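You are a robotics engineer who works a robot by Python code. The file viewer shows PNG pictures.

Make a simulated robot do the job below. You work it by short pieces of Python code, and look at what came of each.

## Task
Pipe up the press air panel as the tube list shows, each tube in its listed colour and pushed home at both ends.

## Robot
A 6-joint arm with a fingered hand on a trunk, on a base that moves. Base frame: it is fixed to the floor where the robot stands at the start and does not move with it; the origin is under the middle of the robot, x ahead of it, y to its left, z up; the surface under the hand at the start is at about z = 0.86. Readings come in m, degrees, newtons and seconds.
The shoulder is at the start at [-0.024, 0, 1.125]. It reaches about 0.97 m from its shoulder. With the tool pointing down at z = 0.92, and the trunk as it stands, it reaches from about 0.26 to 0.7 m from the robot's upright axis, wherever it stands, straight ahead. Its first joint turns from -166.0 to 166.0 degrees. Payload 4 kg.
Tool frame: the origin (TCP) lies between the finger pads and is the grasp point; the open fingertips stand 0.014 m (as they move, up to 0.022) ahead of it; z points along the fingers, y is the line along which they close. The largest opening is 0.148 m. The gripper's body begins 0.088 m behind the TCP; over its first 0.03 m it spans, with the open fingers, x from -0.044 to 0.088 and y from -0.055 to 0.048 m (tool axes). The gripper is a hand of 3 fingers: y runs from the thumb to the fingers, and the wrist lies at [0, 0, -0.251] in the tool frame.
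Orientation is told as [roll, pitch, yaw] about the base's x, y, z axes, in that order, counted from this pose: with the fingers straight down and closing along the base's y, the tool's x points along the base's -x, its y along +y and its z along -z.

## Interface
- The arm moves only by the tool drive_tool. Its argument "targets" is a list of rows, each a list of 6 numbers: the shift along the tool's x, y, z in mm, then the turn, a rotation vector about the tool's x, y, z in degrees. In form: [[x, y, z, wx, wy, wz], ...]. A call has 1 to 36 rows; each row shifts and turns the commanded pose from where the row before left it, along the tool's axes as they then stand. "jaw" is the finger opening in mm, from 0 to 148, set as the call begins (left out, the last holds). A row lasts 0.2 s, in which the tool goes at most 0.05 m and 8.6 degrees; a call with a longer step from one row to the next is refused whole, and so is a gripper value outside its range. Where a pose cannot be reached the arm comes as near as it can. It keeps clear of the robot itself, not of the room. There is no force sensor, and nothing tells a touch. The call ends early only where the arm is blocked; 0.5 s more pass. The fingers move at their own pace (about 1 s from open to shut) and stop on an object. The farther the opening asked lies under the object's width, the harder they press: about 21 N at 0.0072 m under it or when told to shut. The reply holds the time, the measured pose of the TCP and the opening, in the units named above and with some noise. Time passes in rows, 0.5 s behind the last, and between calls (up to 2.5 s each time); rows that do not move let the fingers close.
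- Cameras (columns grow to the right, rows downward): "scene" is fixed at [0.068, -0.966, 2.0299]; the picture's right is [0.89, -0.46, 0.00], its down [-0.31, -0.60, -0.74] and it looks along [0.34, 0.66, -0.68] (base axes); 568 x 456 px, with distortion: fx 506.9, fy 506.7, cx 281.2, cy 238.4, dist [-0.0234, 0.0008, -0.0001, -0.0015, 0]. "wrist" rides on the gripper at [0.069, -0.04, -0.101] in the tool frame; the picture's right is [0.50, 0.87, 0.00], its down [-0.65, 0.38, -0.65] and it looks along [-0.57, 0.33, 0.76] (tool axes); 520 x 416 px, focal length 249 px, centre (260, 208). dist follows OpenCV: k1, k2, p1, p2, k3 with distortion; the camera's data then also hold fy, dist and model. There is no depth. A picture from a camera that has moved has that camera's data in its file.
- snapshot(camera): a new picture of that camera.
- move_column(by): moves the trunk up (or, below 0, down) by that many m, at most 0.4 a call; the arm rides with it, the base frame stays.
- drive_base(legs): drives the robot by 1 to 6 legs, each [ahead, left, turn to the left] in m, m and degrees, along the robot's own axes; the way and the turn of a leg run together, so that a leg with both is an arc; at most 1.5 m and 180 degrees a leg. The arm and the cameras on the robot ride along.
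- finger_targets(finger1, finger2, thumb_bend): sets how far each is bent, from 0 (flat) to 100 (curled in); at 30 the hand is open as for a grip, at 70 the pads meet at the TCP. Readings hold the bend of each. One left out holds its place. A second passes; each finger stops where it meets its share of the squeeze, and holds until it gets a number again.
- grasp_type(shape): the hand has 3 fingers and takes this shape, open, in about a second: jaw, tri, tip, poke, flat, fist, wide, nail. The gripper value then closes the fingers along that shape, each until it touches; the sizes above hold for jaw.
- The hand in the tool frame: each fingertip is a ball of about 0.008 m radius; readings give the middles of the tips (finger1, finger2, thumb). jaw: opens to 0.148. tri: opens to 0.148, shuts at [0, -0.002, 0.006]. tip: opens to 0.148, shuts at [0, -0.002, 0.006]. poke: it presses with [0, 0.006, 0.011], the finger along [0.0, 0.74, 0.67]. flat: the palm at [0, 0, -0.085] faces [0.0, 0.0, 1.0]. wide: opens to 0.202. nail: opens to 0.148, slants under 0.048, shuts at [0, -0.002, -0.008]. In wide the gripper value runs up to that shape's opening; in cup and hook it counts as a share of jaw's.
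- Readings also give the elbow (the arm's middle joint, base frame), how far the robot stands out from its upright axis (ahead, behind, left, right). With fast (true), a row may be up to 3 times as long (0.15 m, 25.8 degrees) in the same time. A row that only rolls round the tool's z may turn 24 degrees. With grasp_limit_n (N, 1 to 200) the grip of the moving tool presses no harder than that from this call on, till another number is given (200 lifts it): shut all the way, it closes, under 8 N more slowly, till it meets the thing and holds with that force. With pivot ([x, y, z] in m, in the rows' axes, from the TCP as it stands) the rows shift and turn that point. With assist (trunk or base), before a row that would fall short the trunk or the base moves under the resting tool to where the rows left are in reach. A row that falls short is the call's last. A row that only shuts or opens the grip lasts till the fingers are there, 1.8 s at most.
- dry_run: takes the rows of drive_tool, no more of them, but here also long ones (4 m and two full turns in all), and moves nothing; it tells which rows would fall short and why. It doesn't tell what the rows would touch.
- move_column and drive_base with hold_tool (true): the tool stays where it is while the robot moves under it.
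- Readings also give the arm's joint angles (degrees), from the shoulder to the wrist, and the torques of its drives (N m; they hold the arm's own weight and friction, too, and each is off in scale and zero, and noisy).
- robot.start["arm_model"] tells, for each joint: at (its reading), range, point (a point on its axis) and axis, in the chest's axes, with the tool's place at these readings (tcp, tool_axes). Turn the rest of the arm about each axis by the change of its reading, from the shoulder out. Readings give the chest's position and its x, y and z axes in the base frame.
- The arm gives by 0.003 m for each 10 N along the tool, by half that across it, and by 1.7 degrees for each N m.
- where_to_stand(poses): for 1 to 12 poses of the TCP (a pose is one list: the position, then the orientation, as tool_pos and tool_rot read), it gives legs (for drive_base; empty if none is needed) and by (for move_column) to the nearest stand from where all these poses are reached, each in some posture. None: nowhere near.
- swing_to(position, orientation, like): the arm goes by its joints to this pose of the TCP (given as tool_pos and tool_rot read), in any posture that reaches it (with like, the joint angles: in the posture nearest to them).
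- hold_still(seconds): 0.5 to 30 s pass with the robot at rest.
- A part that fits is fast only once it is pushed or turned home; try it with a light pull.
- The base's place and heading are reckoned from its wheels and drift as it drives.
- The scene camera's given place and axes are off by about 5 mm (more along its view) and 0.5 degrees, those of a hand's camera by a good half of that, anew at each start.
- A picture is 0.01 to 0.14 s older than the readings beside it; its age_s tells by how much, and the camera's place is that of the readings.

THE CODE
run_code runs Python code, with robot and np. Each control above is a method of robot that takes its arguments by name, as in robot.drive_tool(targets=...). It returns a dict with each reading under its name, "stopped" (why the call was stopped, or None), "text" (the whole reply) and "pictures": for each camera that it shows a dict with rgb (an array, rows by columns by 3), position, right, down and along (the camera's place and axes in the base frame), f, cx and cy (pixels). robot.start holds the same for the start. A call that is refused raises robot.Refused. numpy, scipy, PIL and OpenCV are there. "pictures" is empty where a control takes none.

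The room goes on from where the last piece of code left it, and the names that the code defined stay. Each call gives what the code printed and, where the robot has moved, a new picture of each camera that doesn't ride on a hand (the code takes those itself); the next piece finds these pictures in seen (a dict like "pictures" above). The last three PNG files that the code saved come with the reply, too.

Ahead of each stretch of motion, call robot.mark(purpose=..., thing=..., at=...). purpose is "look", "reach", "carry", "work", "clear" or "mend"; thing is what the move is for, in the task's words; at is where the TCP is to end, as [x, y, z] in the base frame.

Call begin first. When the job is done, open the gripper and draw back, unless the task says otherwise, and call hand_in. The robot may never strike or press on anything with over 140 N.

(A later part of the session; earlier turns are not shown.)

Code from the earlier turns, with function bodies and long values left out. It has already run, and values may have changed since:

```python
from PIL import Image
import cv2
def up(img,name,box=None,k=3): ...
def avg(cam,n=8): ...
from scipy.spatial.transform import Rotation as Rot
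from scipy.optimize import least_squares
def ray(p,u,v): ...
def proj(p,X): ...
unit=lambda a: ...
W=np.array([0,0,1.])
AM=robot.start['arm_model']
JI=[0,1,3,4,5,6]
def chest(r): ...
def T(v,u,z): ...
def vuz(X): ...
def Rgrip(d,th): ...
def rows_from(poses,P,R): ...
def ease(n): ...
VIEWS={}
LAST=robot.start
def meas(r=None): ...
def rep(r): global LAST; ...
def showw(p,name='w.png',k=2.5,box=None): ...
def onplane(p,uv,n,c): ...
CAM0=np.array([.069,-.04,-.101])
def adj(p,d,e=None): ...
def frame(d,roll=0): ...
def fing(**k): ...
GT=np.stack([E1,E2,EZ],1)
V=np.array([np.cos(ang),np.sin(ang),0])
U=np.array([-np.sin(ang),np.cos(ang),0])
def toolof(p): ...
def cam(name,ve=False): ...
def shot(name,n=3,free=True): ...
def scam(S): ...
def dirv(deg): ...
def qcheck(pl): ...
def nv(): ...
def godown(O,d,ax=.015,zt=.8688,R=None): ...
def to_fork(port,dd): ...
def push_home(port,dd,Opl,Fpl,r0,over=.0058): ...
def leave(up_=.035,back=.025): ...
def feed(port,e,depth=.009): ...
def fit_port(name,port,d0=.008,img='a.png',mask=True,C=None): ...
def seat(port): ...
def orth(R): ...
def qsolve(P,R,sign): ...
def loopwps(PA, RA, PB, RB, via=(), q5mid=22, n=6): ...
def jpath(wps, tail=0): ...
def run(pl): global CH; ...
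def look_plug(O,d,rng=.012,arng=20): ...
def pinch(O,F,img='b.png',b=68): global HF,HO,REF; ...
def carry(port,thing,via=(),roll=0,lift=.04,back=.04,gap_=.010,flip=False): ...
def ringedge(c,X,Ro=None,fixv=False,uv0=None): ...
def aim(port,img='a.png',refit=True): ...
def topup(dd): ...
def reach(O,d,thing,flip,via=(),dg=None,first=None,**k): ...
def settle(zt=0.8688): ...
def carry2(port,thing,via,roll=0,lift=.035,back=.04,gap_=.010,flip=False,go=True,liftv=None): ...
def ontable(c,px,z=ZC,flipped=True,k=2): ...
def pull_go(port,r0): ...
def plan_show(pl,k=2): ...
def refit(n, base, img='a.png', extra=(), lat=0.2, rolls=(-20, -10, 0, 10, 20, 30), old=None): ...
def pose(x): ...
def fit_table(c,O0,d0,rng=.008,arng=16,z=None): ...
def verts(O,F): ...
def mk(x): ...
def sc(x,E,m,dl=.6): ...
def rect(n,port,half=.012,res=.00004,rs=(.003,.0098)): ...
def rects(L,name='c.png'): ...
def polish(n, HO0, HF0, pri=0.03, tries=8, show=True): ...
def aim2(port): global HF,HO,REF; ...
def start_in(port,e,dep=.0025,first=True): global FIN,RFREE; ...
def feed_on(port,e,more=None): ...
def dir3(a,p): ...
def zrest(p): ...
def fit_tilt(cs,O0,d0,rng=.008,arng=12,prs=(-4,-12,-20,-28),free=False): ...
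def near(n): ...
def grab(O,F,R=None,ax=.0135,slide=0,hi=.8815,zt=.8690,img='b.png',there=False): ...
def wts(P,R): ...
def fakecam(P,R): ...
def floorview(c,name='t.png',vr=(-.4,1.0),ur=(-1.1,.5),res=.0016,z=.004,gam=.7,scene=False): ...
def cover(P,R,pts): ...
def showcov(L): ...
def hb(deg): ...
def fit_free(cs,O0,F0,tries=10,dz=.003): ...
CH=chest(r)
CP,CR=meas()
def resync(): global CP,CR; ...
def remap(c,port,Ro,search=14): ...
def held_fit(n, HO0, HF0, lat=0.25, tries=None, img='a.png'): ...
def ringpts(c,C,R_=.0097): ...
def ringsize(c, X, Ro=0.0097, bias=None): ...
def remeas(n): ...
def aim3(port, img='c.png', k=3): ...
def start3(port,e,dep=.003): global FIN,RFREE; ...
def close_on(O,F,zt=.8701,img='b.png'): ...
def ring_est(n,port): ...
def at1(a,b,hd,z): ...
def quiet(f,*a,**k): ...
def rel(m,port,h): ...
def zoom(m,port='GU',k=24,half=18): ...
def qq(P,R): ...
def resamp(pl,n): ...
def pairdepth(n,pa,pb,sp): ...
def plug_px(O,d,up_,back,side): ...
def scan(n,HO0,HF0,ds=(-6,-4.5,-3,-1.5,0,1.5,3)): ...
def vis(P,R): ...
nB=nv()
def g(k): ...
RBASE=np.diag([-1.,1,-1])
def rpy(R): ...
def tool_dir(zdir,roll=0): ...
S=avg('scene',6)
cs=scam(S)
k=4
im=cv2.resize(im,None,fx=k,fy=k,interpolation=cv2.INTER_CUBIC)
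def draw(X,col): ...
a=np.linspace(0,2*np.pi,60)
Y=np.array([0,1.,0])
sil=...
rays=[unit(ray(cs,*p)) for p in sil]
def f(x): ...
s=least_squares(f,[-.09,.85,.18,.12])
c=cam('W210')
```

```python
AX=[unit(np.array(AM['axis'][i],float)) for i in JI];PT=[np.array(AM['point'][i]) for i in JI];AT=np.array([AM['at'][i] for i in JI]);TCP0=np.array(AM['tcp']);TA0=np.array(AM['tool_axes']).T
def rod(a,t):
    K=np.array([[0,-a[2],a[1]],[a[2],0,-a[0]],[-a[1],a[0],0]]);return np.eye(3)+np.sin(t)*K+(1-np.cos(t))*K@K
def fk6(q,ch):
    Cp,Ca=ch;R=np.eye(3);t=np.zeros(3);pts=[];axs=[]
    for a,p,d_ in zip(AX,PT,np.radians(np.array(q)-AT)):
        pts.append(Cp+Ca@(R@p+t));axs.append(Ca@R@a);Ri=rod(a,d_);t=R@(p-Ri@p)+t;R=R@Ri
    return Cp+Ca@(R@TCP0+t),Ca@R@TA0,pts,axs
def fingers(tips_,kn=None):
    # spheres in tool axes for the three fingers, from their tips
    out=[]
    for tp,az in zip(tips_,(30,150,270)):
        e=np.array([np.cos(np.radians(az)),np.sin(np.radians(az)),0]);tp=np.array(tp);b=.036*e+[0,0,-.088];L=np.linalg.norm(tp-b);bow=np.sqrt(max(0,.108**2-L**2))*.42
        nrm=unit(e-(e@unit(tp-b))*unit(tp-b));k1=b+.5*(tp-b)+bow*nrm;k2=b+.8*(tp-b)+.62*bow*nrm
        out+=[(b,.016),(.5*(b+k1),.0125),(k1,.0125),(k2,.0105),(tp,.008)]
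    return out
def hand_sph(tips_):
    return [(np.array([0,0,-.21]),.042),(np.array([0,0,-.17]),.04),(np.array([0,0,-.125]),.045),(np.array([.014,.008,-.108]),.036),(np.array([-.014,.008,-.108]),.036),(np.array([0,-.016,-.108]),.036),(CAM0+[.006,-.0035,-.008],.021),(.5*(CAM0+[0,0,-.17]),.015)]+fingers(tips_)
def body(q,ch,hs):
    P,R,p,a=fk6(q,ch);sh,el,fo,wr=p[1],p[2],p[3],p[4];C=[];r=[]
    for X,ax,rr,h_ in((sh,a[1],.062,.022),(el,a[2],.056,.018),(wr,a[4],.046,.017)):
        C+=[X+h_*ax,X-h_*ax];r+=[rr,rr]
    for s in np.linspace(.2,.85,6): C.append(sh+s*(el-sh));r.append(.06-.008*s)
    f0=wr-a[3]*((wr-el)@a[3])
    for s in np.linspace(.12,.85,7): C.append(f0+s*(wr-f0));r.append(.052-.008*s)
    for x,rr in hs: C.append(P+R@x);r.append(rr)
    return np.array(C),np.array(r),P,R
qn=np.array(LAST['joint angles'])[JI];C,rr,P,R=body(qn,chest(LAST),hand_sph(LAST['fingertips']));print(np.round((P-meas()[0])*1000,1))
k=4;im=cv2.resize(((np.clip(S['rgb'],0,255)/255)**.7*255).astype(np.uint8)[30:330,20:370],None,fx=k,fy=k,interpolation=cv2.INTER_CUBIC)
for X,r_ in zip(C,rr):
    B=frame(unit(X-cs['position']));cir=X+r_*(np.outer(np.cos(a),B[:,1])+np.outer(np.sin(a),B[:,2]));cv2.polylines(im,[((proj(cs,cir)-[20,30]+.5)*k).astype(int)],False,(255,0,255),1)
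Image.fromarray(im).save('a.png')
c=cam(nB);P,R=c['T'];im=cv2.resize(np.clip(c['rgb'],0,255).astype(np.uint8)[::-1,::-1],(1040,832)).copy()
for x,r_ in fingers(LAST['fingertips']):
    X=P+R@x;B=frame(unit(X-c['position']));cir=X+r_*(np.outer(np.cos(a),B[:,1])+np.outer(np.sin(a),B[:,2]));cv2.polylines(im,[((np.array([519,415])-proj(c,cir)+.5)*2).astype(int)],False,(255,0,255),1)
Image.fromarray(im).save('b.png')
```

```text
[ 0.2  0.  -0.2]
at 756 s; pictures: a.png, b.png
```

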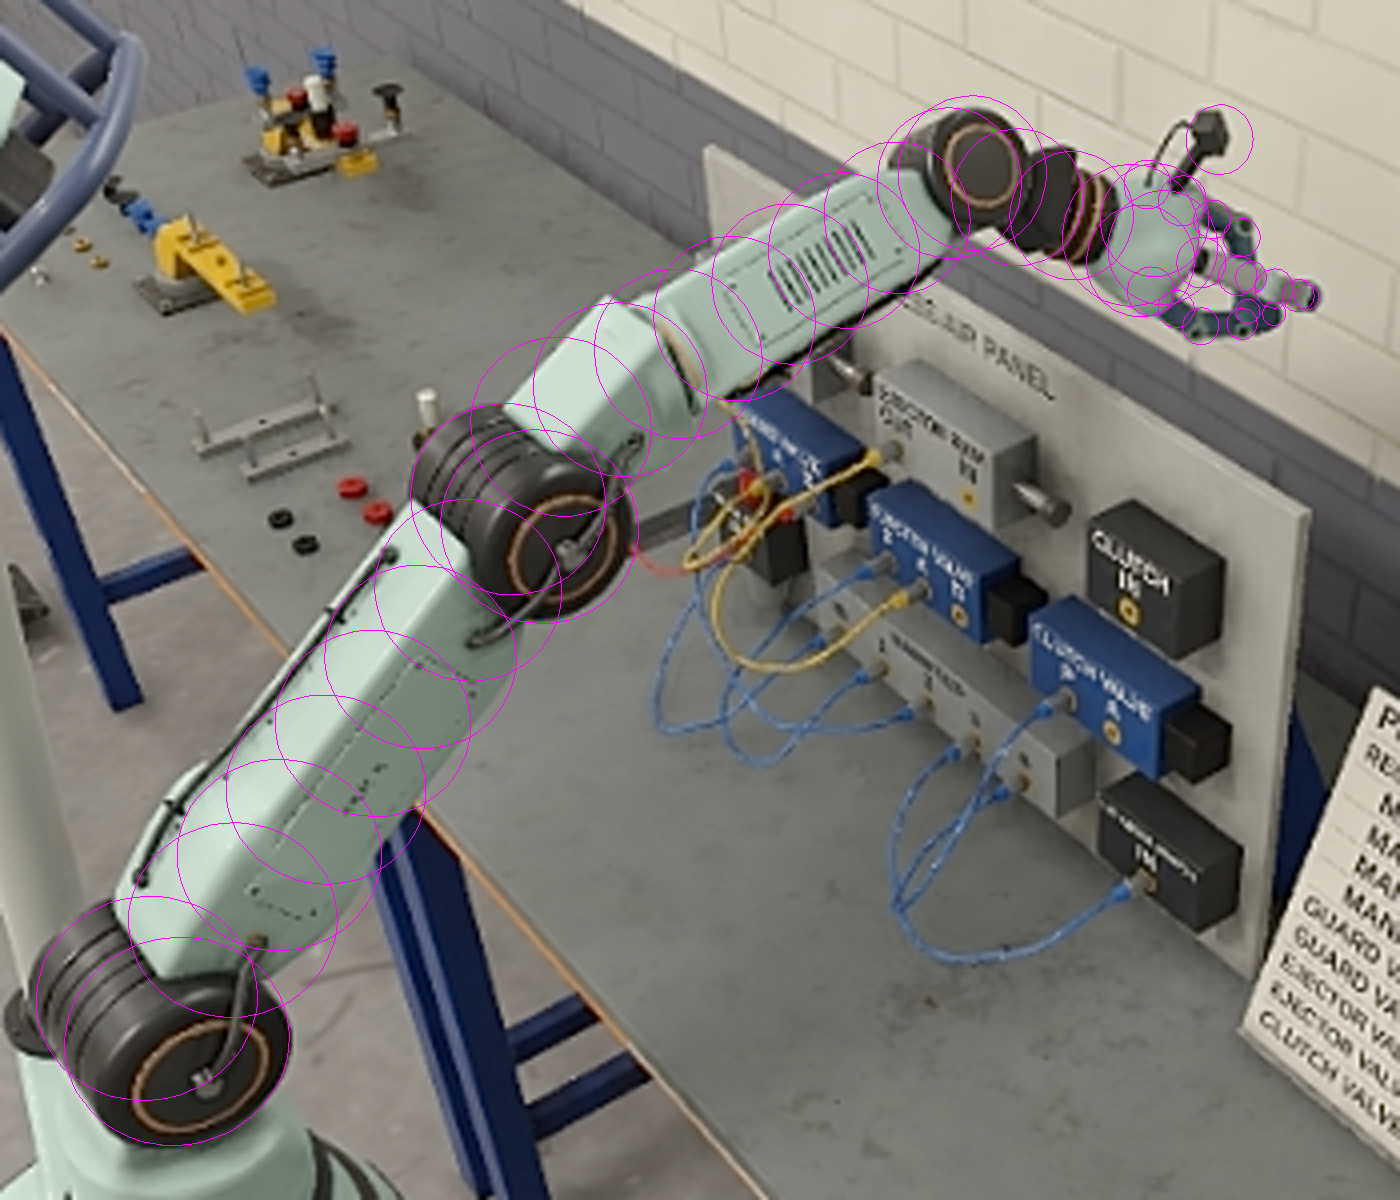

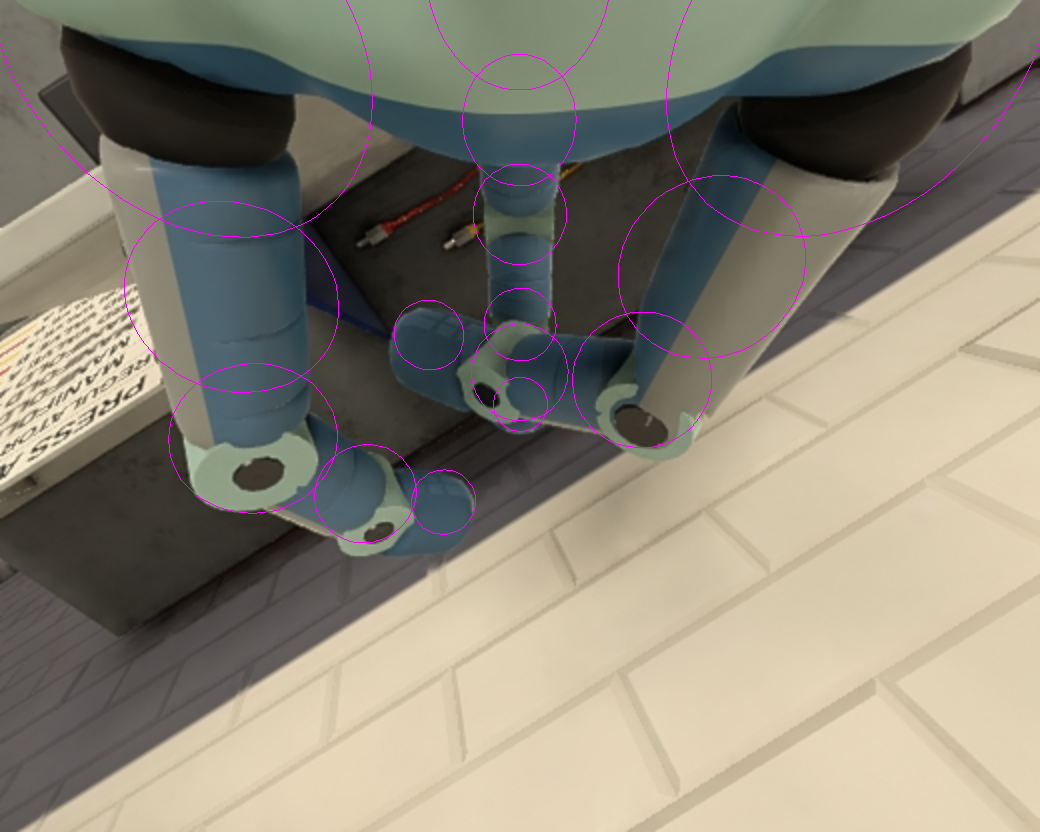

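```python
from scipy.optimize import minimize
BT=np.stack([V,U,W],1)
def seg2(p,a_,b_):
    a_,b_=np.array(a_),np.array(b_);t=np.clip((p-a_)@(b_-a_)/((b_-a_)@(b_-a_)),0,1);return np.linalg.norm(p-a_-t[:,None]*(b_-a_),axis=1)
def tri2(p,Tt):
    d=np.min([seg2(p,Tt[i],Tt[(i+1)%3]) for i in range(3)],0);s=[np.sign((Tt[(i+1)%3][0]-Tt[i][0])*(p[:,1]-Tt[i][1])-(Tt[(i+1)%3][1]-Tt[i][1])*(p[:,0]-Tt[i][0])) for i in range(3)]
    return np.where((s[0]==s[1])&(s[1]==s[2]),-d,d)
def prism(d2,u,u0,u1):
    du=np.maximum(u0-u,u-u1);return np.where((d2<0)&(du<0),np.maximum(d2,du),np.hypot(np.maximum(d2,0),np.maximum(du,0)))
def box(X,lo,hi):
    q=np.maximum(np.array(lo)-X,X-np.array(hi));return np.linalg.norm(np.maximum(q,0),axis=1)+np.minimum(q.max(1),0)
ENVN=['table','wall','panel','gusset','list']
def env(Cw):
    X=Cw@BT;p=X[:,[0,2]]
    return np.stack([box(X,(.27,-.70,.76),(.995,.59,.86)),1.008-X[:,0],box(X,(.688,-.219,.86),(.70,.51,1.30)),prism(tri2(p,[(.697,.86),(.859,.86),(.697,1.212)]),X[:,1],-.167,-.156),prism(tri2(p,[(.628,.86),(.79,.86),(.752,1.155)]),X[:,1],-.678,-.248)],1)
def stand(v,u,psi=90,up=0):
    f=dirv(psi);l=np.cross(W,f);pt=np.radians(7.6-up*23)
    return T(v,u,1.13+up)+(-.0545-.05*up)*f,np.stack([np.cos(pt)*f-np.sin(pt)*W,l,np.sin(pt)*f+np.cos(pt)*W],1)
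TIPS_OPEN=[[.0185,-.011,.006],[-.0185,-.011,.006],[0,.025,-.028]];print(LAST['fingertips'])
def clear(q,ch,hs):
    C,rr,P,R=body(q,ch,hs);return env(C)-rr[:,None],C,P,R
LIM=[(-58,160),(-80,115),(12,145),(-160,160),(-110,110),(-168,168)]
def best_pose(ch,hs,cons,seeds,skip):
    out=[]
    for s0 in seeds:
        def cl(x):
            D=clear(x[:6]*50,ch,hs)[0].copy()
            for i in skip: D[i,0]=1
            return (D.ravel()-x[6]*.01)*20
        def eq(x): P,R,_,_=fk6(x[:6]*50,ch);return cons(P,R)[0]
        def iq(x): P,R,_,_=fk6(x[:6]*50,ch);return cons(P,R)[1]
        s=minimize(lambda x:-x[6],np.r_[np.array(s0)/50,-2],method='SLSQP',bounds=[(a_/50,b_/50) for a_,b_ in LIM]+[(-20,3)],constraints=[dict(type='ineq',fun=cl),dict(type='eq',fun=eq),dict(type='ineq',fun=iq)],options=dict(maxiter=80,ftol=1e-4))
        if np.abs(eq(s.x)).max()<.01 and iq(s.x).min()>-.01 and cl(s.x).min()>-.01: out.append((s.x[6]*10,s.x[:6]*50))
    return sorted(out,key=lambda t:-t[0])
```

```text
[[0.0189, 0.0112, 0.0058], [-0.0197, 0.011, 0.0058], [-0.0009, 0.0247, -0.0282]]
at 756 s; pictures: none, as the robot has not moved
```

```python
import inspect
from PIL import Image
s=robot.snapshot(camera='scene');print({k:v for k,v in s.items() if k not in('pictures','text')})
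Image.fromarray(s['pictures']['scene']['rgb']).resize((1136,912),Image.LANCZOS).save('sc.png')
w=robot.snapshot(camera='wrist')
Image.fromarray(w['pictures']['wrist']['rgb']).resize((1040,832),Image.LANCZOS).save('wr.png')
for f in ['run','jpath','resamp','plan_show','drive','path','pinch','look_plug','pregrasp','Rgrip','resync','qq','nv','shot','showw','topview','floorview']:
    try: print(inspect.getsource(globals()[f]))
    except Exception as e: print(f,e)
```

```text
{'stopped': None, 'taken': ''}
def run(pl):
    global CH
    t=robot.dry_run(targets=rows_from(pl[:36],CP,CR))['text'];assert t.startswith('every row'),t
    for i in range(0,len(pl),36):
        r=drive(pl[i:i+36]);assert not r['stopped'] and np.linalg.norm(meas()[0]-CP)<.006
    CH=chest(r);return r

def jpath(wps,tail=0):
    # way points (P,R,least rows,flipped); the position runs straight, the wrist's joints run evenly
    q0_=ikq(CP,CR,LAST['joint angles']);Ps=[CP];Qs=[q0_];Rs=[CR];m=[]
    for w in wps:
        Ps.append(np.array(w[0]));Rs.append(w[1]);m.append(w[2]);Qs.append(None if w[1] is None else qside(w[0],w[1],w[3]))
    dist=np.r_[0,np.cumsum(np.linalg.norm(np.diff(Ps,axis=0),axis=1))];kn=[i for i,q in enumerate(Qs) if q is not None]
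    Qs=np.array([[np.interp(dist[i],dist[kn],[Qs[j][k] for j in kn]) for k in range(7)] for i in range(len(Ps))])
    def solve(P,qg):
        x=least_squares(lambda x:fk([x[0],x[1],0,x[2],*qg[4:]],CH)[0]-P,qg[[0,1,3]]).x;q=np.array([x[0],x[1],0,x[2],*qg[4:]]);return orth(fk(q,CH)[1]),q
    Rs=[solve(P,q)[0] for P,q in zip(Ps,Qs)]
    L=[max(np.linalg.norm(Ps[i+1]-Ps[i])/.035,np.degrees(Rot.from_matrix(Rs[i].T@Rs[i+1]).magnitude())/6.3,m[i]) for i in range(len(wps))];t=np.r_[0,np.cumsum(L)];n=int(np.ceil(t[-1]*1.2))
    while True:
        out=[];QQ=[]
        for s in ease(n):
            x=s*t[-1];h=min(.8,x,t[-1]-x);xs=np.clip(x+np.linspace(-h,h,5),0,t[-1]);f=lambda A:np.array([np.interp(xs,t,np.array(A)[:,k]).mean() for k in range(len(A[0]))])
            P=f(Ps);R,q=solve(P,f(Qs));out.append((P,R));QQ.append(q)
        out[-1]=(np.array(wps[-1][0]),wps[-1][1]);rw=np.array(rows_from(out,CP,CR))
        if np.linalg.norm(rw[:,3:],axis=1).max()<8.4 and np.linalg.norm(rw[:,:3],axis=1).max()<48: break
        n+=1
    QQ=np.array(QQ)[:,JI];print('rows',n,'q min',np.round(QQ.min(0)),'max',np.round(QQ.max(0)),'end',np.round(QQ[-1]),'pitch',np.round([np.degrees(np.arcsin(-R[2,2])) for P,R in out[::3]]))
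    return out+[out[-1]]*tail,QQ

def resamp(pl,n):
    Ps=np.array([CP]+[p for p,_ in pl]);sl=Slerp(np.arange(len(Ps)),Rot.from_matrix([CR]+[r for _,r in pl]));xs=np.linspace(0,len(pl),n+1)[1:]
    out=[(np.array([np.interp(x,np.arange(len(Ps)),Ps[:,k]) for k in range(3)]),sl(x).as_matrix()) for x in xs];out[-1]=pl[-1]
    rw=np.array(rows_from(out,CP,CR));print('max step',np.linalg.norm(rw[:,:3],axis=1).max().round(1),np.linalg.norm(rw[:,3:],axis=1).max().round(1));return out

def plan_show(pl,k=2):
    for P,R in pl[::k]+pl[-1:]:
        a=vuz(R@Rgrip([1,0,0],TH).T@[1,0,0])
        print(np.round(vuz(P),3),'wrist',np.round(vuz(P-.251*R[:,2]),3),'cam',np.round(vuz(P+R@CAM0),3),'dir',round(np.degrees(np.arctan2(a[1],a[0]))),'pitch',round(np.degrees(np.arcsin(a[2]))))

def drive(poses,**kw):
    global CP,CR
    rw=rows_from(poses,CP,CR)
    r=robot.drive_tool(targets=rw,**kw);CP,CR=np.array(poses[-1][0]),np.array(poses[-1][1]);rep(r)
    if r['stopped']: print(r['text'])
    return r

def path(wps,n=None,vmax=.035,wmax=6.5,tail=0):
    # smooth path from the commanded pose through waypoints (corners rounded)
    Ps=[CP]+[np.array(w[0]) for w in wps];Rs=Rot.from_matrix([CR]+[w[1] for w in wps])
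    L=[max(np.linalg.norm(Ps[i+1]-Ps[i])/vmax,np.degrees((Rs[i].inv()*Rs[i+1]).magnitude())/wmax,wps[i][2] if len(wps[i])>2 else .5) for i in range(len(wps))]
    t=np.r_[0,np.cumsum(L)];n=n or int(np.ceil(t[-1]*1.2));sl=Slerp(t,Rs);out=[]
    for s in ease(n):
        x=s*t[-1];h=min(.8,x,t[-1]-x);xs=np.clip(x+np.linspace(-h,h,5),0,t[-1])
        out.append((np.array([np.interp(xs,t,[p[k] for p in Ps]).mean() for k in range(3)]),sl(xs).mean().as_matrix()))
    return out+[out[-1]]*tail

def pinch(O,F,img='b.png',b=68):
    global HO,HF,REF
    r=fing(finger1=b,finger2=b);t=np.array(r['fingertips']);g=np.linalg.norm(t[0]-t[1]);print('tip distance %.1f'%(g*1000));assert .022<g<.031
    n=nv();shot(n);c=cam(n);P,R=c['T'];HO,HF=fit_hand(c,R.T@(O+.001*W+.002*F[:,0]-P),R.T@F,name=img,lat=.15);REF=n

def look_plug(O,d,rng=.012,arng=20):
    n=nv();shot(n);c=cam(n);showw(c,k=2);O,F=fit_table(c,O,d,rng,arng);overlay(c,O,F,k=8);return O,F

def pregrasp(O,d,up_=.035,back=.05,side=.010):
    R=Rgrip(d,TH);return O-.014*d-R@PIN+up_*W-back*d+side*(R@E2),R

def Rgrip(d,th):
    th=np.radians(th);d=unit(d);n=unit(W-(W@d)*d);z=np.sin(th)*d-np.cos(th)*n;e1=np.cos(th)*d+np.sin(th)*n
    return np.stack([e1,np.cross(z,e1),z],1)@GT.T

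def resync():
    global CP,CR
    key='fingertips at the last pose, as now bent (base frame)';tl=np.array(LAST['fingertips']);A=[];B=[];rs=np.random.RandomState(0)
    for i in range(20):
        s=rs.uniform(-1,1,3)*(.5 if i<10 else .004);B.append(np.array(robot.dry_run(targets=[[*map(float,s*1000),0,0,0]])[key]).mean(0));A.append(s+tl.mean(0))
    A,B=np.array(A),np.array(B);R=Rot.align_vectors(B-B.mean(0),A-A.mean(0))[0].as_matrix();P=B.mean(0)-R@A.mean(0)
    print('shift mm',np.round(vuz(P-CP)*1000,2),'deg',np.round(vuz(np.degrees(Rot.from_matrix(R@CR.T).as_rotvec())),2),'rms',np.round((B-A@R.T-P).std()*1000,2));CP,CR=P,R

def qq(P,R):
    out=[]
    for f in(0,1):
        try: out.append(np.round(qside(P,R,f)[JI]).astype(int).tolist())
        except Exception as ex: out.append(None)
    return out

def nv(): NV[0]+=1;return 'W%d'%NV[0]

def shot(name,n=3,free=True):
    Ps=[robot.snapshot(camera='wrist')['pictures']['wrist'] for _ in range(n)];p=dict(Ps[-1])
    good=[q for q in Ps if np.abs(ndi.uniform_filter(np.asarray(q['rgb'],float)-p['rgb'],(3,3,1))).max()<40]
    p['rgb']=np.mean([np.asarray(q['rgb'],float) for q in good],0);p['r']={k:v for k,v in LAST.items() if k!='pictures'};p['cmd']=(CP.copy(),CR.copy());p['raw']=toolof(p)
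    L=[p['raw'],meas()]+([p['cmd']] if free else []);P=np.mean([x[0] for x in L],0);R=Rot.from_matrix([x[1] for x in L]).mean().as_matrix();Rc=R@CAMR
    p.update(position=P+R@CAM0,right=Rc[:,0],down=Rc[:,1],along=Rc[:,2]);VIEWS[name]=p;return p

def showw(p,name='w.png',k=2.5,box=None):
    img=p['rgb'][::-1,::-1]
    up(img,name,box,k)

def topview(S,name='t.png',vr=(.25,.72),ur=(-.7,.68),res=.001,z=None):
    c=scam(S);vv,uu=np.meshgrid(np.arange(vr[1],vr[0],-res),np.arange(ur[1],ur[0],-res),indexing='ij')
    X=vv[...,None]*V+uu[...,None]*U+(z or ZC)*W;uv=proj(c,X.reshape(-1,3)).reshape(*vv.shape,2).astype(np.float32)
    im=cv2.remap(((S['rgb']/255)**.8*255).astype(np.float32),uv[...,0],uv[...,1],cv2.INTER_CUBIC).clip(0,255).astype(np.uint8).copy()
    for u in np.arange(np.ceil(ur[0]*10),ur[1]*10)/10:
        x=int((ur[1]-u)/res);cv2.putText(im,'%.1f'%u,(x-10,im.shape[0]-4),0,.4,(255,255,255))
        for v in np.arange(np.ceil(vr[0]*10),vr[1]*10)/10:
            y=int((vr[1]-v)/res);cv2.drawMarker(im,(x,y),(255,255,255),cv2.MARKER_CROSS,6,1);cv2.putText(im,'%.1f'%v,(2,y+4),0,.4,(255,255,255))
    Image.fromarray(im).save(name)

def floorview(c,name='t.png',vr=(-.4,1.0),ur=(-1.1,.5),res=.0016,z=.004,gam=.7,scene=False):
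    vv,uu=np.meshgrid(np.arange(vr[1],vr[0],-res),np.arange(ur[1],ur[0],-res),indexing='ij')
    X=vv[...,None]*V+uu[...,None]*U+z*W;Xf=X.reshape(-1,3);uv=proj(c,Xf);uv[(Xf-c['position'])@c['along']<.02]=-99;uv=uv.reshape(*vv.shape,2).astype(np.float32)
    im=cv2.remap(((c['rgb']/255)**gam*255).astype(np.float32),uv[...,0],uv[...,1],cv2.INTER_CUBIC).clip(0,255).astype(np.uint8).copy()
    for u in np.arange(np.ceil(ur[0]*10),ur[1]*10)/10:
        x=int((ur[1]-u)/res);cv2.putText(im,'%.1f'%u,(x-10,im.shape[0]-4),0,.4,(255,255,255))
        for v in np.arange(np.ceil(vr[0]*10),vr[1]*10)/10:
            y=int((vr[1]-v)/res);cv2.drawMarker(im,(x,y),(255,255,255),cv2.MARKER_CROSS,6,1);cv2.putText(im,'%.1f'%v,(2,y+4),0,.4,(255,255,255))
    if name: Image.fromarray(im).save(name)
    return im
at 756 s; pictures: sc.png, wr.png
```

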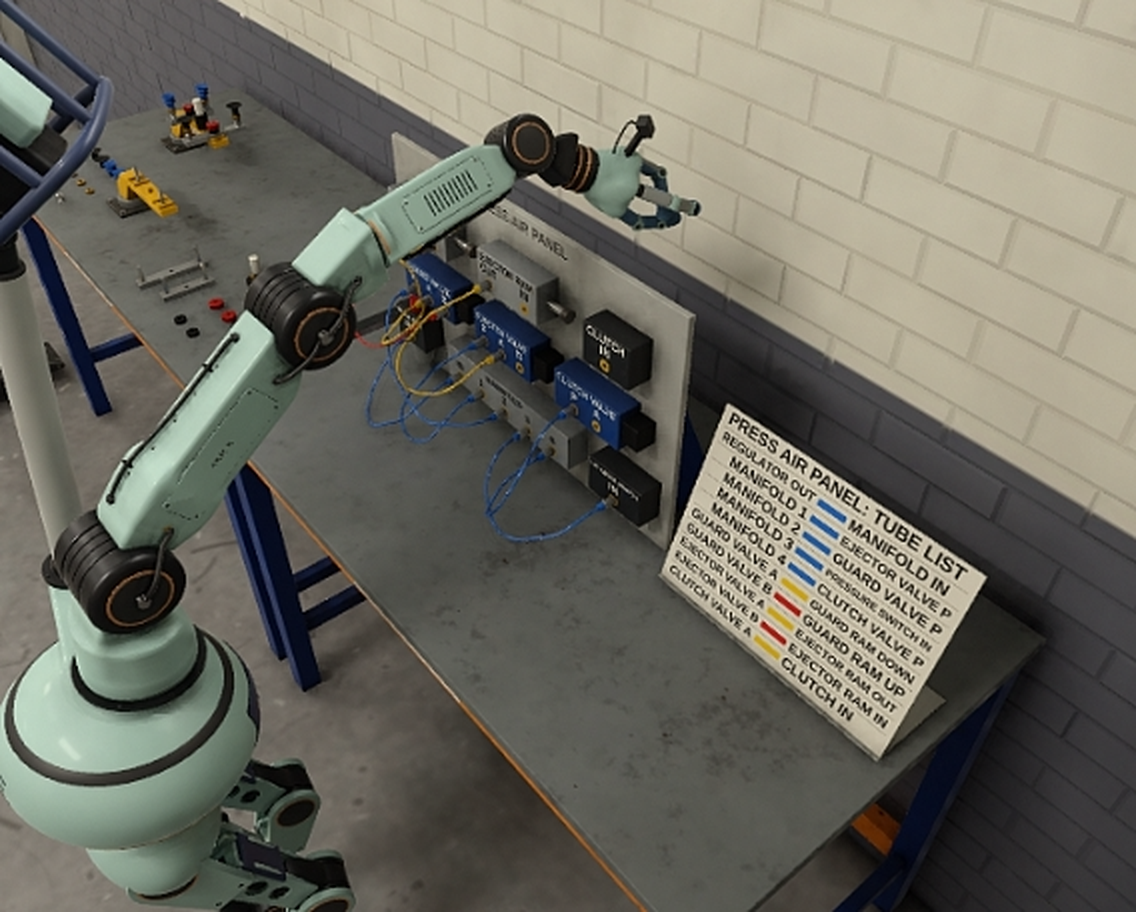

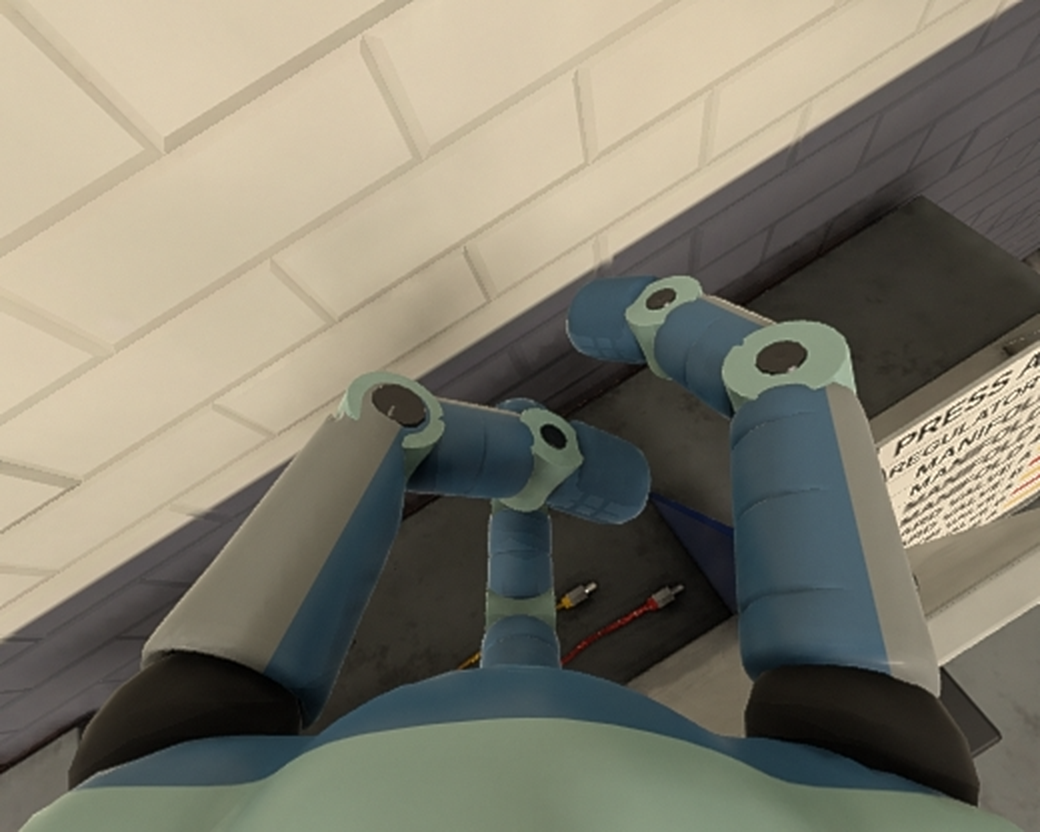

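```python
import time
TIPS_OPEN=np.array([[.0189,.0112,.0058],[-.0197,.011,.0058],[0,.0247,-.0282]])
HS=hand_sph(TIPS_OPEN)
C,rr,P,R=body([0,30,40,0,30,0],stand(.75,-.9),HS);print(len(C))
nb=6+6+7
TIPI=[nb+8+4,nb+8+9,nb+8+14];print([rr[i] for i in TIPI])
def cons_pinch(X,d,tolang=25):
    mid=TIPS_OPEN[:2].mean(0)
    def f(P,R):
        e=(P+R@mid-X)*20
        ax=R[:,0]
        return e,np.array([np.sin(np.radians(tolang))-abs(ax@d),np.sin(np.radians(6))-abs(ax[2])])
    return f
rs=np.random.RandomState(1)
def seeds(n): return [[rs.uniform(-30,30),rs.uniform(20,80),rs.uniform(15,70),rs.uniform(-150,150),rs.uniform(-70,70),rs.uniform(-160,160)] for _ in range(n)]
t0=time.time()
for (v0,u0) in [(.75,-.82),(.82,-.82),(.75,-.96)]:
  for up_ in (0.04,-.1):
    ch=stand(v0,u0,90,up_)
    for nm,X in (('red',T(.747,-.107,.869)),('yel',T(.798,-.025,.869))):
        o=best_pose(ch,HS,cons_pinch(X,U,40),seeds(4),[TIPI[0],TIPI[1],TIPI[0]-1,TIPI[1]-1])
        print(v0,u0,up_,nm,[(round(c,1),np.round(q).astype(int).tolist()) for c,q in o[:2]],round(time.time()-t0))
```

```text
42
[np.float64(0.008), np.float64(0.008), np.float64(0.008)]
0.75 -0.82 0.04 red [(np.float64(-18.2), [7, 57, 90, -41, -37, -152]), (np.float64(-26.3), [-1, 71, 33, -2, 65, 25])] 1
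0.75 -0.82 0.04 yel [(np.float64(-7.0), [17, 83, 38, 97, 56, 58]), (np.float64(-15.2), [14, 72, 58, -75, -40, 45])] 2
0.75 -0.82 -0.1 red [(np.float64(-42.3), [-6, 41, 67, -27, 41, -126]), (np.float64(-83.0), [-12, 73, 70, 39, -100, -20])] 2
0.75 -0.82 -0.1 yel [(np.float64(-19.0), [19, 64, 56, 108, 65, 55]), (np.float64(-48.9), [-6, 48, 73, -104, 33, -63])] 3
0.82 -0.82 0.04 red [(np.float64(-34.9), [6, 60, 73, 76, 35, -107]), (np.float64(-44.2), [-9, 61, 57, 160, -38, 61])] 4
0.82 -0.82 0.04 yel [(np.float64(22.7), [2, 72, 36, -159, -37, -47]), (np.float64(11.5), [0, 73, 33, 9, 44, -6])] 5
0.82 -0.82 -0.1 red [(np.float64(-11.0), [5, 41, 99, 136, 49, 20]), (np.float64(-14.1), [4, 46, 100, 146, 65, 13])] 5
0.82 -0.82 -0.1 yel [(np.float64(19.0), [7, 61, 31, 37, 57, 120]), (np.float64(-8.0), [4, 57, 37, -160, -54, 150])] 7
0.75 -0.96 0.04 red [(np.float64(-16.2), [10, 89, 25, -79, -42, -111]), (np.float64(-35.4), [-11, 90, 19, -83, 40, 108])] 8
0.75 -0.96 0.04 yel [] 9
0.75 -0.96 -0.1 red [(np.float64(-16.3), [11, 66, 52, 120, 52, 42]), (np.float64(-33.8), [-13, 71, 35, 84, -53, 110])] 10
0.75 -0.96 -0.1 yel [(np.float64(-45.7), [8, 81, 17, 100, 20, -98]), (np.float64(-45.8), [8, 81, 17, -80, -20, 81])] 11
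at 756 s; pictures: none, as the robot has not moved
```

```python
def seeds(n): return [[rs.uniform(0,22),rs.uniform(55,90),rs.uniform(15,70),rs.uniform(-160,160),rs.uniform(-70,70),rs.uniform(-160,160)] for _ in range(n)]
def cons_tip(X,tp):
    def f(P,R): return (P+R@tp-X)*20,np.array([1.])
    return f
SK=[TIPI[0],TIPI[1],TIPI[0]-1,TIPI[1]-1]
t0=time.time();RES={}
for (v0,u0) in [(.82,-.82),(.75,-.82),(.74,-.87),(.74,-.96)]:
  for up_ in (0.04,-.06):
    ch=stand(v0,u0,90,up_)
    for nm,cn in (('red pinch',cons_pinch(T(.747,-.107,.869),U,40)),('yel pinch',cons_pinch(T(.798,-.025,.869),U,40))):
        o=best_pose(ch,HS,cn,seeds(14),SK);RES[(v0,u0,up_,nm)]=o
        s=''
        if o:
            D=clear(o[0][1],ch,HS)[0];D[SK,0]=1;s=[(int(i),ENVN[j]) for i,j in zip(*np.where(D<o[0][0]/1000+.001))]
        print(v0,u0,up_,nm,[(round(float(c),1),np.round(q).astype(int).tolist()) for c,q in o[:1]],s,round(time.time()-t0))
```

```text
0.82 -0.82 0.04 red pinch [(-18.0, [-4, 74, 27, 4, 65, -168])] [(4, 'gusset'), (16, 'list')] 4
0.82 -0.82 0.04 yel pinch [(22.7, [2, 72, 36, -160, -37, -27])] [(2, 'list'), (8, 'list'), (29, 'table'), (41, 'table')] 7
0.82 -0.82 -0.06 red pinch [(-18.2, [0, 41, 97, 143, 29, 29])] [(20, 'list'), (24, 'gusset'), (34, 'gusset'), (37, 'gusset')] 10
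0.82 -0.82 -0.06 yel pinch [(20.5, [6, 68, 25, -147, -58, -56])] [(8, 'list'), (29, 'table'), (41, 'table')] 13
0.75 -0.82 0.04 red pinch [(-14.1, [11, 70, 84, -40, -71, -167])] [(21, 'table'), (21, 'list'), (22, 'table'), (23, 'table'), (29, 'table'), (34, 'table'), (38, 'gusset')] 15
0.75 -0.82 0.04 yel pinch [(-2.5, [10, 66, 61, 96, 23, 74])] [(8, 'list'), (20, 'gusset'), (21, 'gusset')] 19
0.75 -0.82 -0.06 red pinch [(-19.5, [16, 58, 83, 119, 72, 34])] [(8, 'list'), (22, 'gusset'), (27, 'gusset'), (29, 'table')] 23
0.75 -0.82 -0.06 yel pinch [(-14.6, [18, 68, 52, 104, 62, 57])] [(8, 'list'), (29, 'table')] 28
0.74 -0.87 0.04 red pinch [(-14.4, [11, 74, 71, -43, -63, -162])] [(9, 'list'), (21, 'list'), (34, 'table'), (38, 'gusset')] 32
0.74 -0.87 0.04 yel pinch [(-13.9, [15, 91, 22, 100, 45, 67])] [(9, 'list')] 35
0.74 -0.87 -0.06 red pinch [(-25.2, [5, 45, 79, -103, -14, 82])] [(9, 'list'), (19, 'list'), (20, 'list')] 38
0.74 -0.87 -0.06 yel pinch [(-15.0, [17, 79, 28, 97, 55, 68])] [(9, 'list')] 41
0.74 -0.96 0.04 red pinch [(-22.0, [11, 89, 25, 94, 40, -112])] [(2, 'list'), (25, 'list'), (39, 'table')] 43
0.74 -0.96 0.04 yel pinch []  51
0.74 -0.96 -0.06 red pinch [(-15.9, [13, 74, 41, -70, -51, -121])] [(2, 'list'), (27, 'gusset'), (29, 'table')] 53
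0.74 -0.96 -0.06 yel pinch [(-68.9, [6, 85, 14, 135, 12, 43])] [(2, 'list')] 56
at 756 s; pictures: none, as the robot has not moved
```

```python
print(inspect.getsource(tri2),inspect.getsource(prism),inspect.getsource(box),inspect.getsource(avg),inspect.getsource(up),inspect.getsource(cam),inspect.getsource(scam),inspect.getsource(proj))
S=avg('scene',8)
up(S['rgb'],'a.png',(320,170,540,400),5)
print(list(VIEWS.keys())[-12:])
n=nv();shot(n,6);c=cam(n);up((c['rgb']/255)**.7*255,'b.png',(330,80,520,330),5)
```

```text
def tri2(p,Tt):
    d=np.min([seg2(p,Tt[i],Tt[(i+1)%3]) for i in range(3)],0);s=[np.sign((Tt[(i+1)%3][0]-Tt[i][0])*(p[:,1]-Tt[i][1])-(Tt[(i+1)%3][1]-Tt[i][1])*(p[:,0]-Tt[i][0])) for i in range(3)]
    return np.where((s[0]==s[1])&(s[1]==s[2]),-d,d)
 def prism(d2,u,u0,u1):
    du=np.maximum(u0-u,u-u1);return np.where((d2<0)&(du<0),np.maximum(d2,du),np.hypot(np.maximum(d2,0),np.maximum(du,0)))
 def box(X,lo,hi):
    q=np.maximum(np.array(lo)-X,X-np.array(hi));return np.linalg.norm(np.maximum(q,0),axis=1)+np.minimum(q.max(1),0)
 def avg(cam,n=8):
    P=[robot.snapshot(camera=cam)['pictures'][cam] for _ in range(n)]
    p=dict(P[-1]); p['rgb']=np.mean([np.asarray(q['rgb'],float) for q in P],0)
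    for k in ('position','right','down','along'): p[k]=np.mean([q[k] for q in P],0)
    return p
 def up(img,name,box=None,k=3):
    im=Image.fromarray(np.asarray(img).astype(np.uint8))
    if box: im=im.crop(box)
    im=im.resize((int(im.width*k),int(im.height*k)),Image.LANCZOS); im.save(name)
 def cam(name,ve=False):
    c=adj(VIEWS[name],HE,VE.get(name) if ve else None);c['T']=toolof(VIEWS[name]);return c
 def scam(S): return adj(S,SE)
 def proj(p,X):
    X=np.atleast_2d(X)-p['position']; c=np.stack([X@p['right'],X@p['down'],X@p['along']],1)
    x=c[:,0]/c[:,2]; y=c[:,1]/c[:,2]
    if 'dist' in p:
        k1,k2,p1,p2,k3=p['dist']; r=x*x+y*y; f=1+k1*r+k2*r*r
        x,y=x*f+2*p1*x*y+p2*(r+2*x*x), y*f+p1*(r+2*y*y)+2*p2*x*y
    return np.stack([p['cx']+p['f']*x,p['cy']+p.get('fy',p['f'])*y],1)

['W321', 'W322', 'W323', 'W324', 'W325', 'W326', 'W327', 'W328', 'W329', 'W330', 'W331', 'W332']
at 756 s; pictures: a.png, b.png
```

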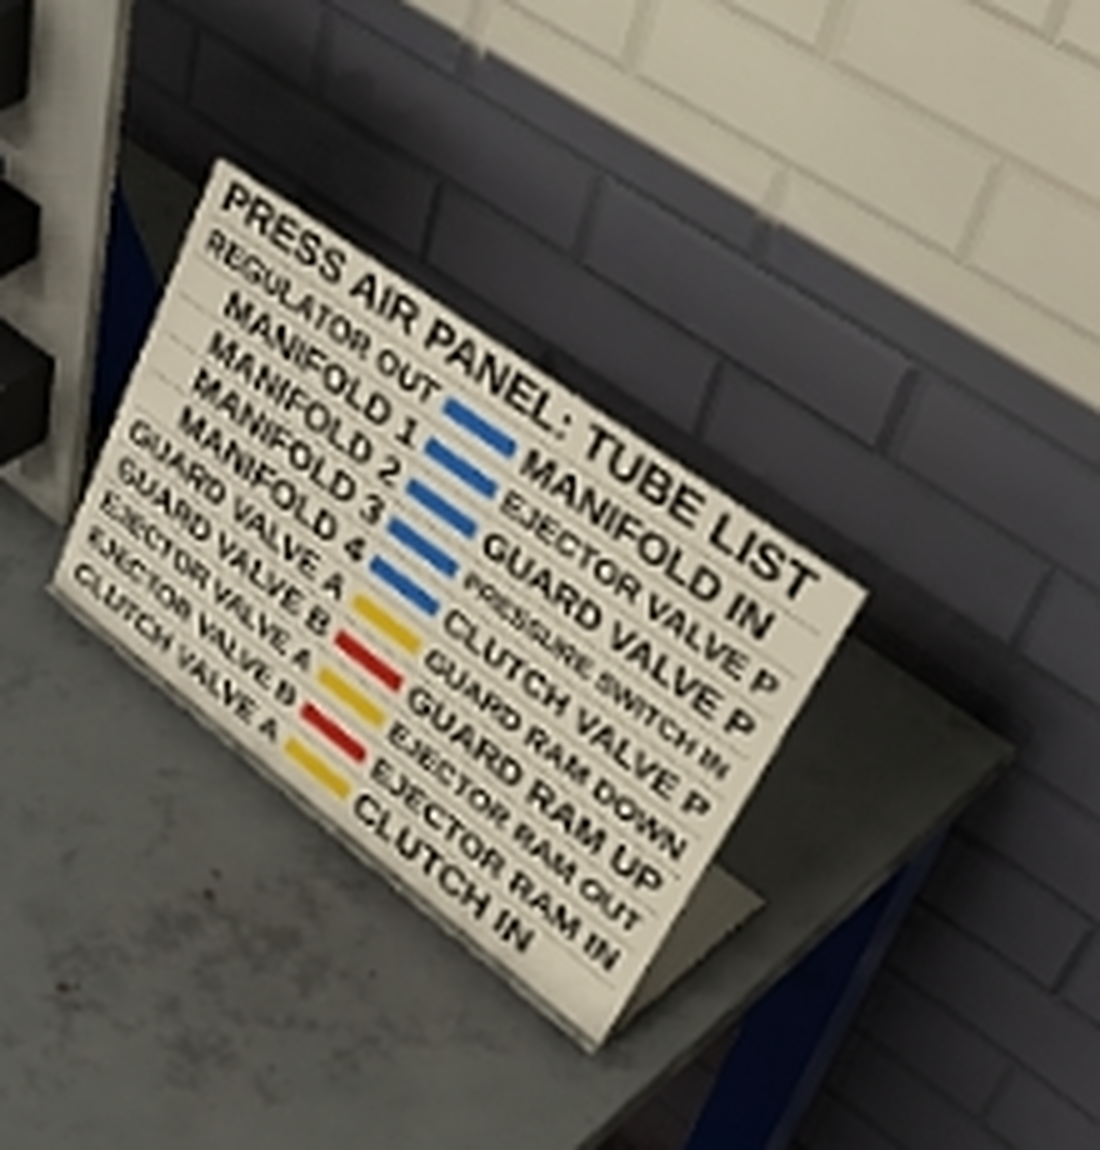

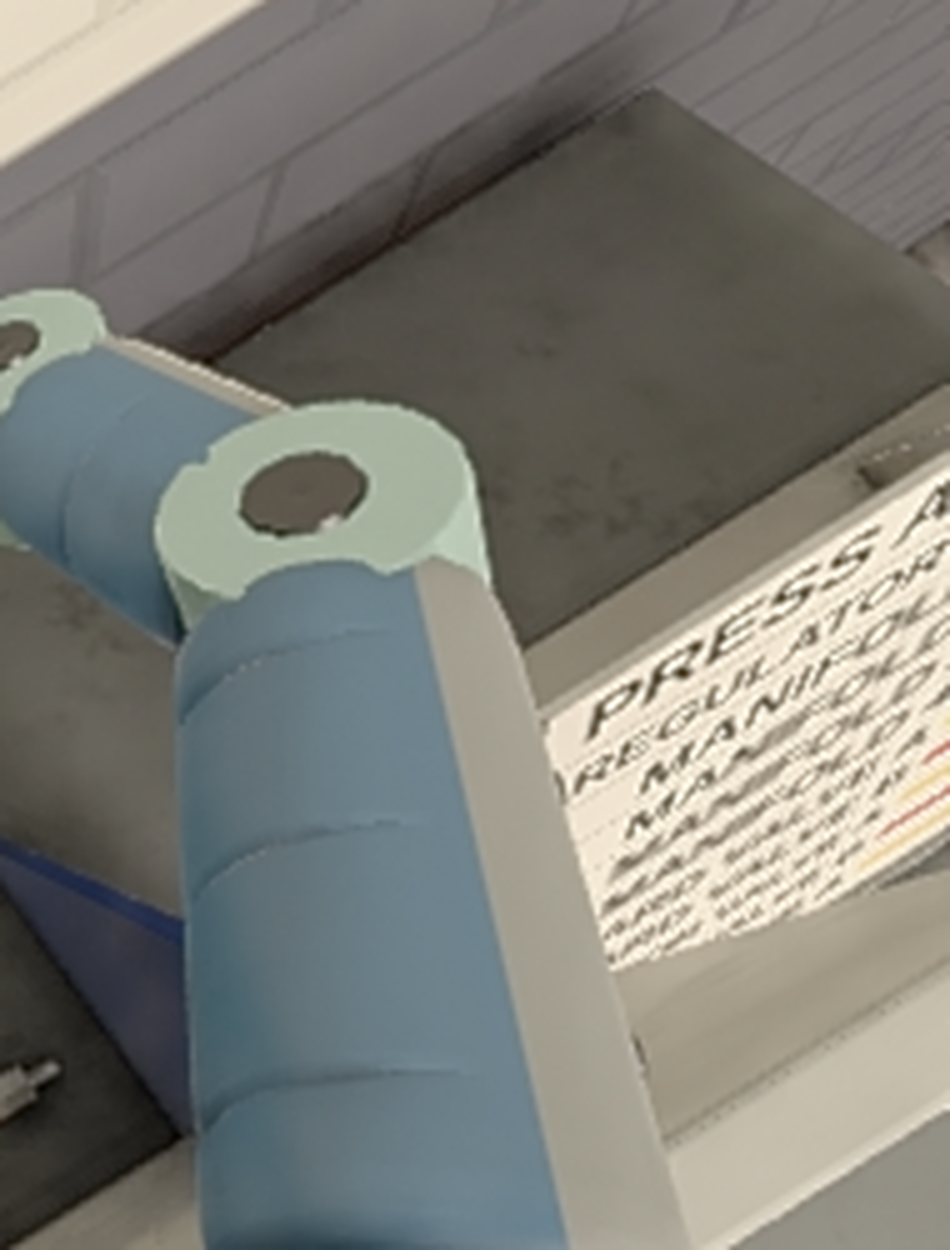

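```python
def env(Cw):
    X=Cw@BT;p=X[:,[0,2]]
    lst=np.minimum(prism(seg2(p,np.array((.632,.86)),np.array((.748,1.150)))-.004,X[:,1],-.678,-.248),prism(tri2(p,[(.64,.86),(.78,.86),(.735,1.11)]),X[:,1],-.48,-.445))
    return np.stack([box(X,(.27,-.70,.76),(.995,.59,.86)),1.008-X[:,0],box(X,(.688,-.219,.86),(.70,.51,1.30)),prism(tri2(p,[(.697,.86),(.859,.86),(.697,1.212)]),X[:,1],-.167,-.156),lst],1)
def az_(a,r,z): return np.array([r*np.cos(np.radians(a)),r*np.sin(np.radians(a)),z])
TR=np.array([az_(30,-.0247,-.0282),az_(150,.082,.006),az_(270,-.0247,-.0282)]);HR=hand_sph(TR)
t0=time.time()
def rep_(key,ch,hs,cn,sk,n=10):
    o=best_pose(ch,hs,cn,seeds(n),sk);RES[key]=o;s=''
    if o:
        D=clear(o[0][1],ch,hs)[0];D[sk,0]=1;s=[(int(i),ENVN[j]) for i,j in zip(*np.where(D<o[0][0]/1000+.001))]
    print(key,[(round(float(c),1),np.round(q).astype(int).tolist()) for c,q in o[:1]],s,round(time.time()-t0))
for (v0,u0) in [(.74,-.87),(.74,-.96)]:
  for up_ in (0.04,-.08,-.15):
    ch=stand(v0,u0,90,up_)
    rep_((v0,u0,up_,'red rake'),ch,HR,cons_tip(T(.728,-.11,.870),TR[1]),[TIPI[1],TIPI[1]-1])
    rep_((v0,u0,up_,'yel rake'),ch,HR,cons_tip(T(.779,-.03,.870),TR[1]),[TIPI[1],TIPI[1]-1])
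```

```text
(0.74, -0.87, 0.04, 'red rake') [(-7.8, [14, 88, 12, 62, 53, 100])] [(9, 'list'), (23, 'gusset')] 2
(0.74, -0.87, 0.04, 'yel rake') [(-5.9, [8, 69, 54, 160, 16, 6])] [(9, 'list'), (20, 'gusset'), (21, 'gusset')] 4
(0.74, -0.87, -0.08, 'red rake') [(3.0, [11, 72, 12, 40, 61, 116])] [(21, 'gusset'), (23, 'gusset')] 6
(0.74, -0.87, -0.08, 'yel rake') [(26.9, [15, 76, 14, -116, -42, -83])] [(2, 'list'), (4, 'wall'), (8, 'list'), (9, 'list'), (34, 'table')] 11
(0.74, -0.87, -0.15, 'red rake') [(1.1, [12, 65, 12, 41, 65, 116])] [(21, 'gusset'), (23, 'gusset')] 15
(0.74, -0.87, -0.15, 'yel rake') [(27.4, [15, 59, 33, 61, 36, 113])] [(2, 'list'), (9, 'list'), (34, 'table'), (41, 'table')] 18
(0.74, -0.96, 0.04, 'red rake') [(-5.6, [12, 97, 12, 90, 66, -74])] [(29, 'panel'), (33, 'gusset'), (34, 'gusset')] 19
(0.74, -0.96, 0.04, 'yel rake') []  27
(0.74, -0.96, -0.08, 'red rake') [(-16.9, [15, 86, 12, 113, 65, 12])] [(5, 'table'), (22, 'gusset'), (33, 'gusset'), (39, 'gusset')] 29
(0.74, -0.96, -0.08, 'yel rake') [(-17.0, [9, 82, 12, -86, -11, -92])] [(21, 'gusset')] 32
(0.74, -0.96, -0.15, 'red rake') [(-5.5, [13, 57, 53, 93, 67, -82])] [(24, 'table'), (29, 'panel'), (33, 'gusset'), (34, 'gusset'), (37, 'table')] 34
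(0.74, -0.96, -0.15, 'yel rake') [(-8.7, [11, 75, 12, -97, -17, -80])] [(21, 'gusset')] 35
at 756 s; pictures: none, as the robot has not moved
```

```python
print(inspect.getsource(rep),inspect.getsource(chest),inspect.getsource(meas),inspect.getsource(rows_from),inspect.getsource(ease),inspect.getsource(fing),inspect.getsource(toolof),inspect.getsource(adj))
def ik6(P,R,q0,ch):
    f=lambda q:np.r_[(lambda o:np.r_[(o[0]-P)*10,Rot.from_matrix(o[1]@R.T).as_rotvec()])(fk6(q,ch)),(q-q0)*1e-5]
    s=least_squares(f,np.array(q0,float));return s.x,np.abs(s.fun[:6]).max()
qn=np.array(LAST['joint angles'])[JI];q0,e=ik6(CP,CR,qn,CH);print(qn,q0.round(1),e)
for TH_,x,z in((60,.42,1.25),(45,.42,1.22),(45,.38,1.25)):
    q,e=ik6(np.array([x,0,z]),Rgrip([1,0,0],TH_),[0,0,110,0,10,90],CH);print(TH_,x,z,q.round(0),e)
```

```text
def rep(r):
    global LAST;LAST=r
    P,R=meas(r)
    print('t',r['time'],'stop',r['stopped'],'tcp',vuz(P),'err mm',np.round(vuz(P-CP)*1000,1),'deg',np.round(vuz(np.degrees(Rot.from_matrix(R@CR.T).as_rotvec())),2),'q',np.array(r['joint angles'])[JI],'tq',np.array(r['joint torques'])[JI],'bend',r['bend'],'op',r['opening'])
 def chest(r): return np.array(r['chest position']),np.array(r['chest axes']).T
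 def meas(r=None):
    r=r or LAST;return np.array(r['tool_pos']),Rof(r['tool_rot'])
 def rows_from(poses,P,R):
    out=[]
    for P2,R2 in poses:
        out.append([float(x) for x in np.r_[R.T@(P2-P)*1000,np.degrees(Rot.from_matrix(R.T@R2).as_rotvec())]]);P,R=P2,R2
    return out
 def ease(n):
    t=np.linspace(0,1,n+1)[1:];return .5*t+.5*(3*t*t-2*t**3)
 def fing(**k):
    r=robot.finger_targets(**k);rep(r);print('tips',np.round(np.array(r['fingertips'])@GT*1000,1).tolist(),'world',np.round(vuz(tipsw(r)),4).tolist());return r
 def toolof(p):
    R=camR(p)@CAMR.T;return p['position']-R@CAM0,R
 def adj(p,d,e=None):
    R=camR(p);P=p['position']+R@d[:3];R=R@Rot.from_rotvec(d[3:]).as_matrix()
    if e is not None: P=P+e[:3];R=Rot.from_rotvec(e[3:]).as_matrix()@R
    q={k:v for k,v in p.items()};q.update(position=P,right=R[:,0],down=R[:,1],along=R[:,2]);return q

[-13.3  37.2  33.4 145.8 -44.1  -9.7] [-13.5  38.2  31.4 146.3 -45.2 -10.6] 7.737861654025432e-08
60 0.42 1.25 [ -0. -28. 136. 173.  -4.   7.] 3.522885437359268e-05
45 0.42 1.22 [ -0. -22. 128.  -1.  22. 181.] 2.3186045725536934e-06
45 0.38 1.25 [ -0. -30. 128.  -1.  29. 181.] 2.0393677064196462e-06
at 756 s; pictures: none, as the robot has not moved
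```

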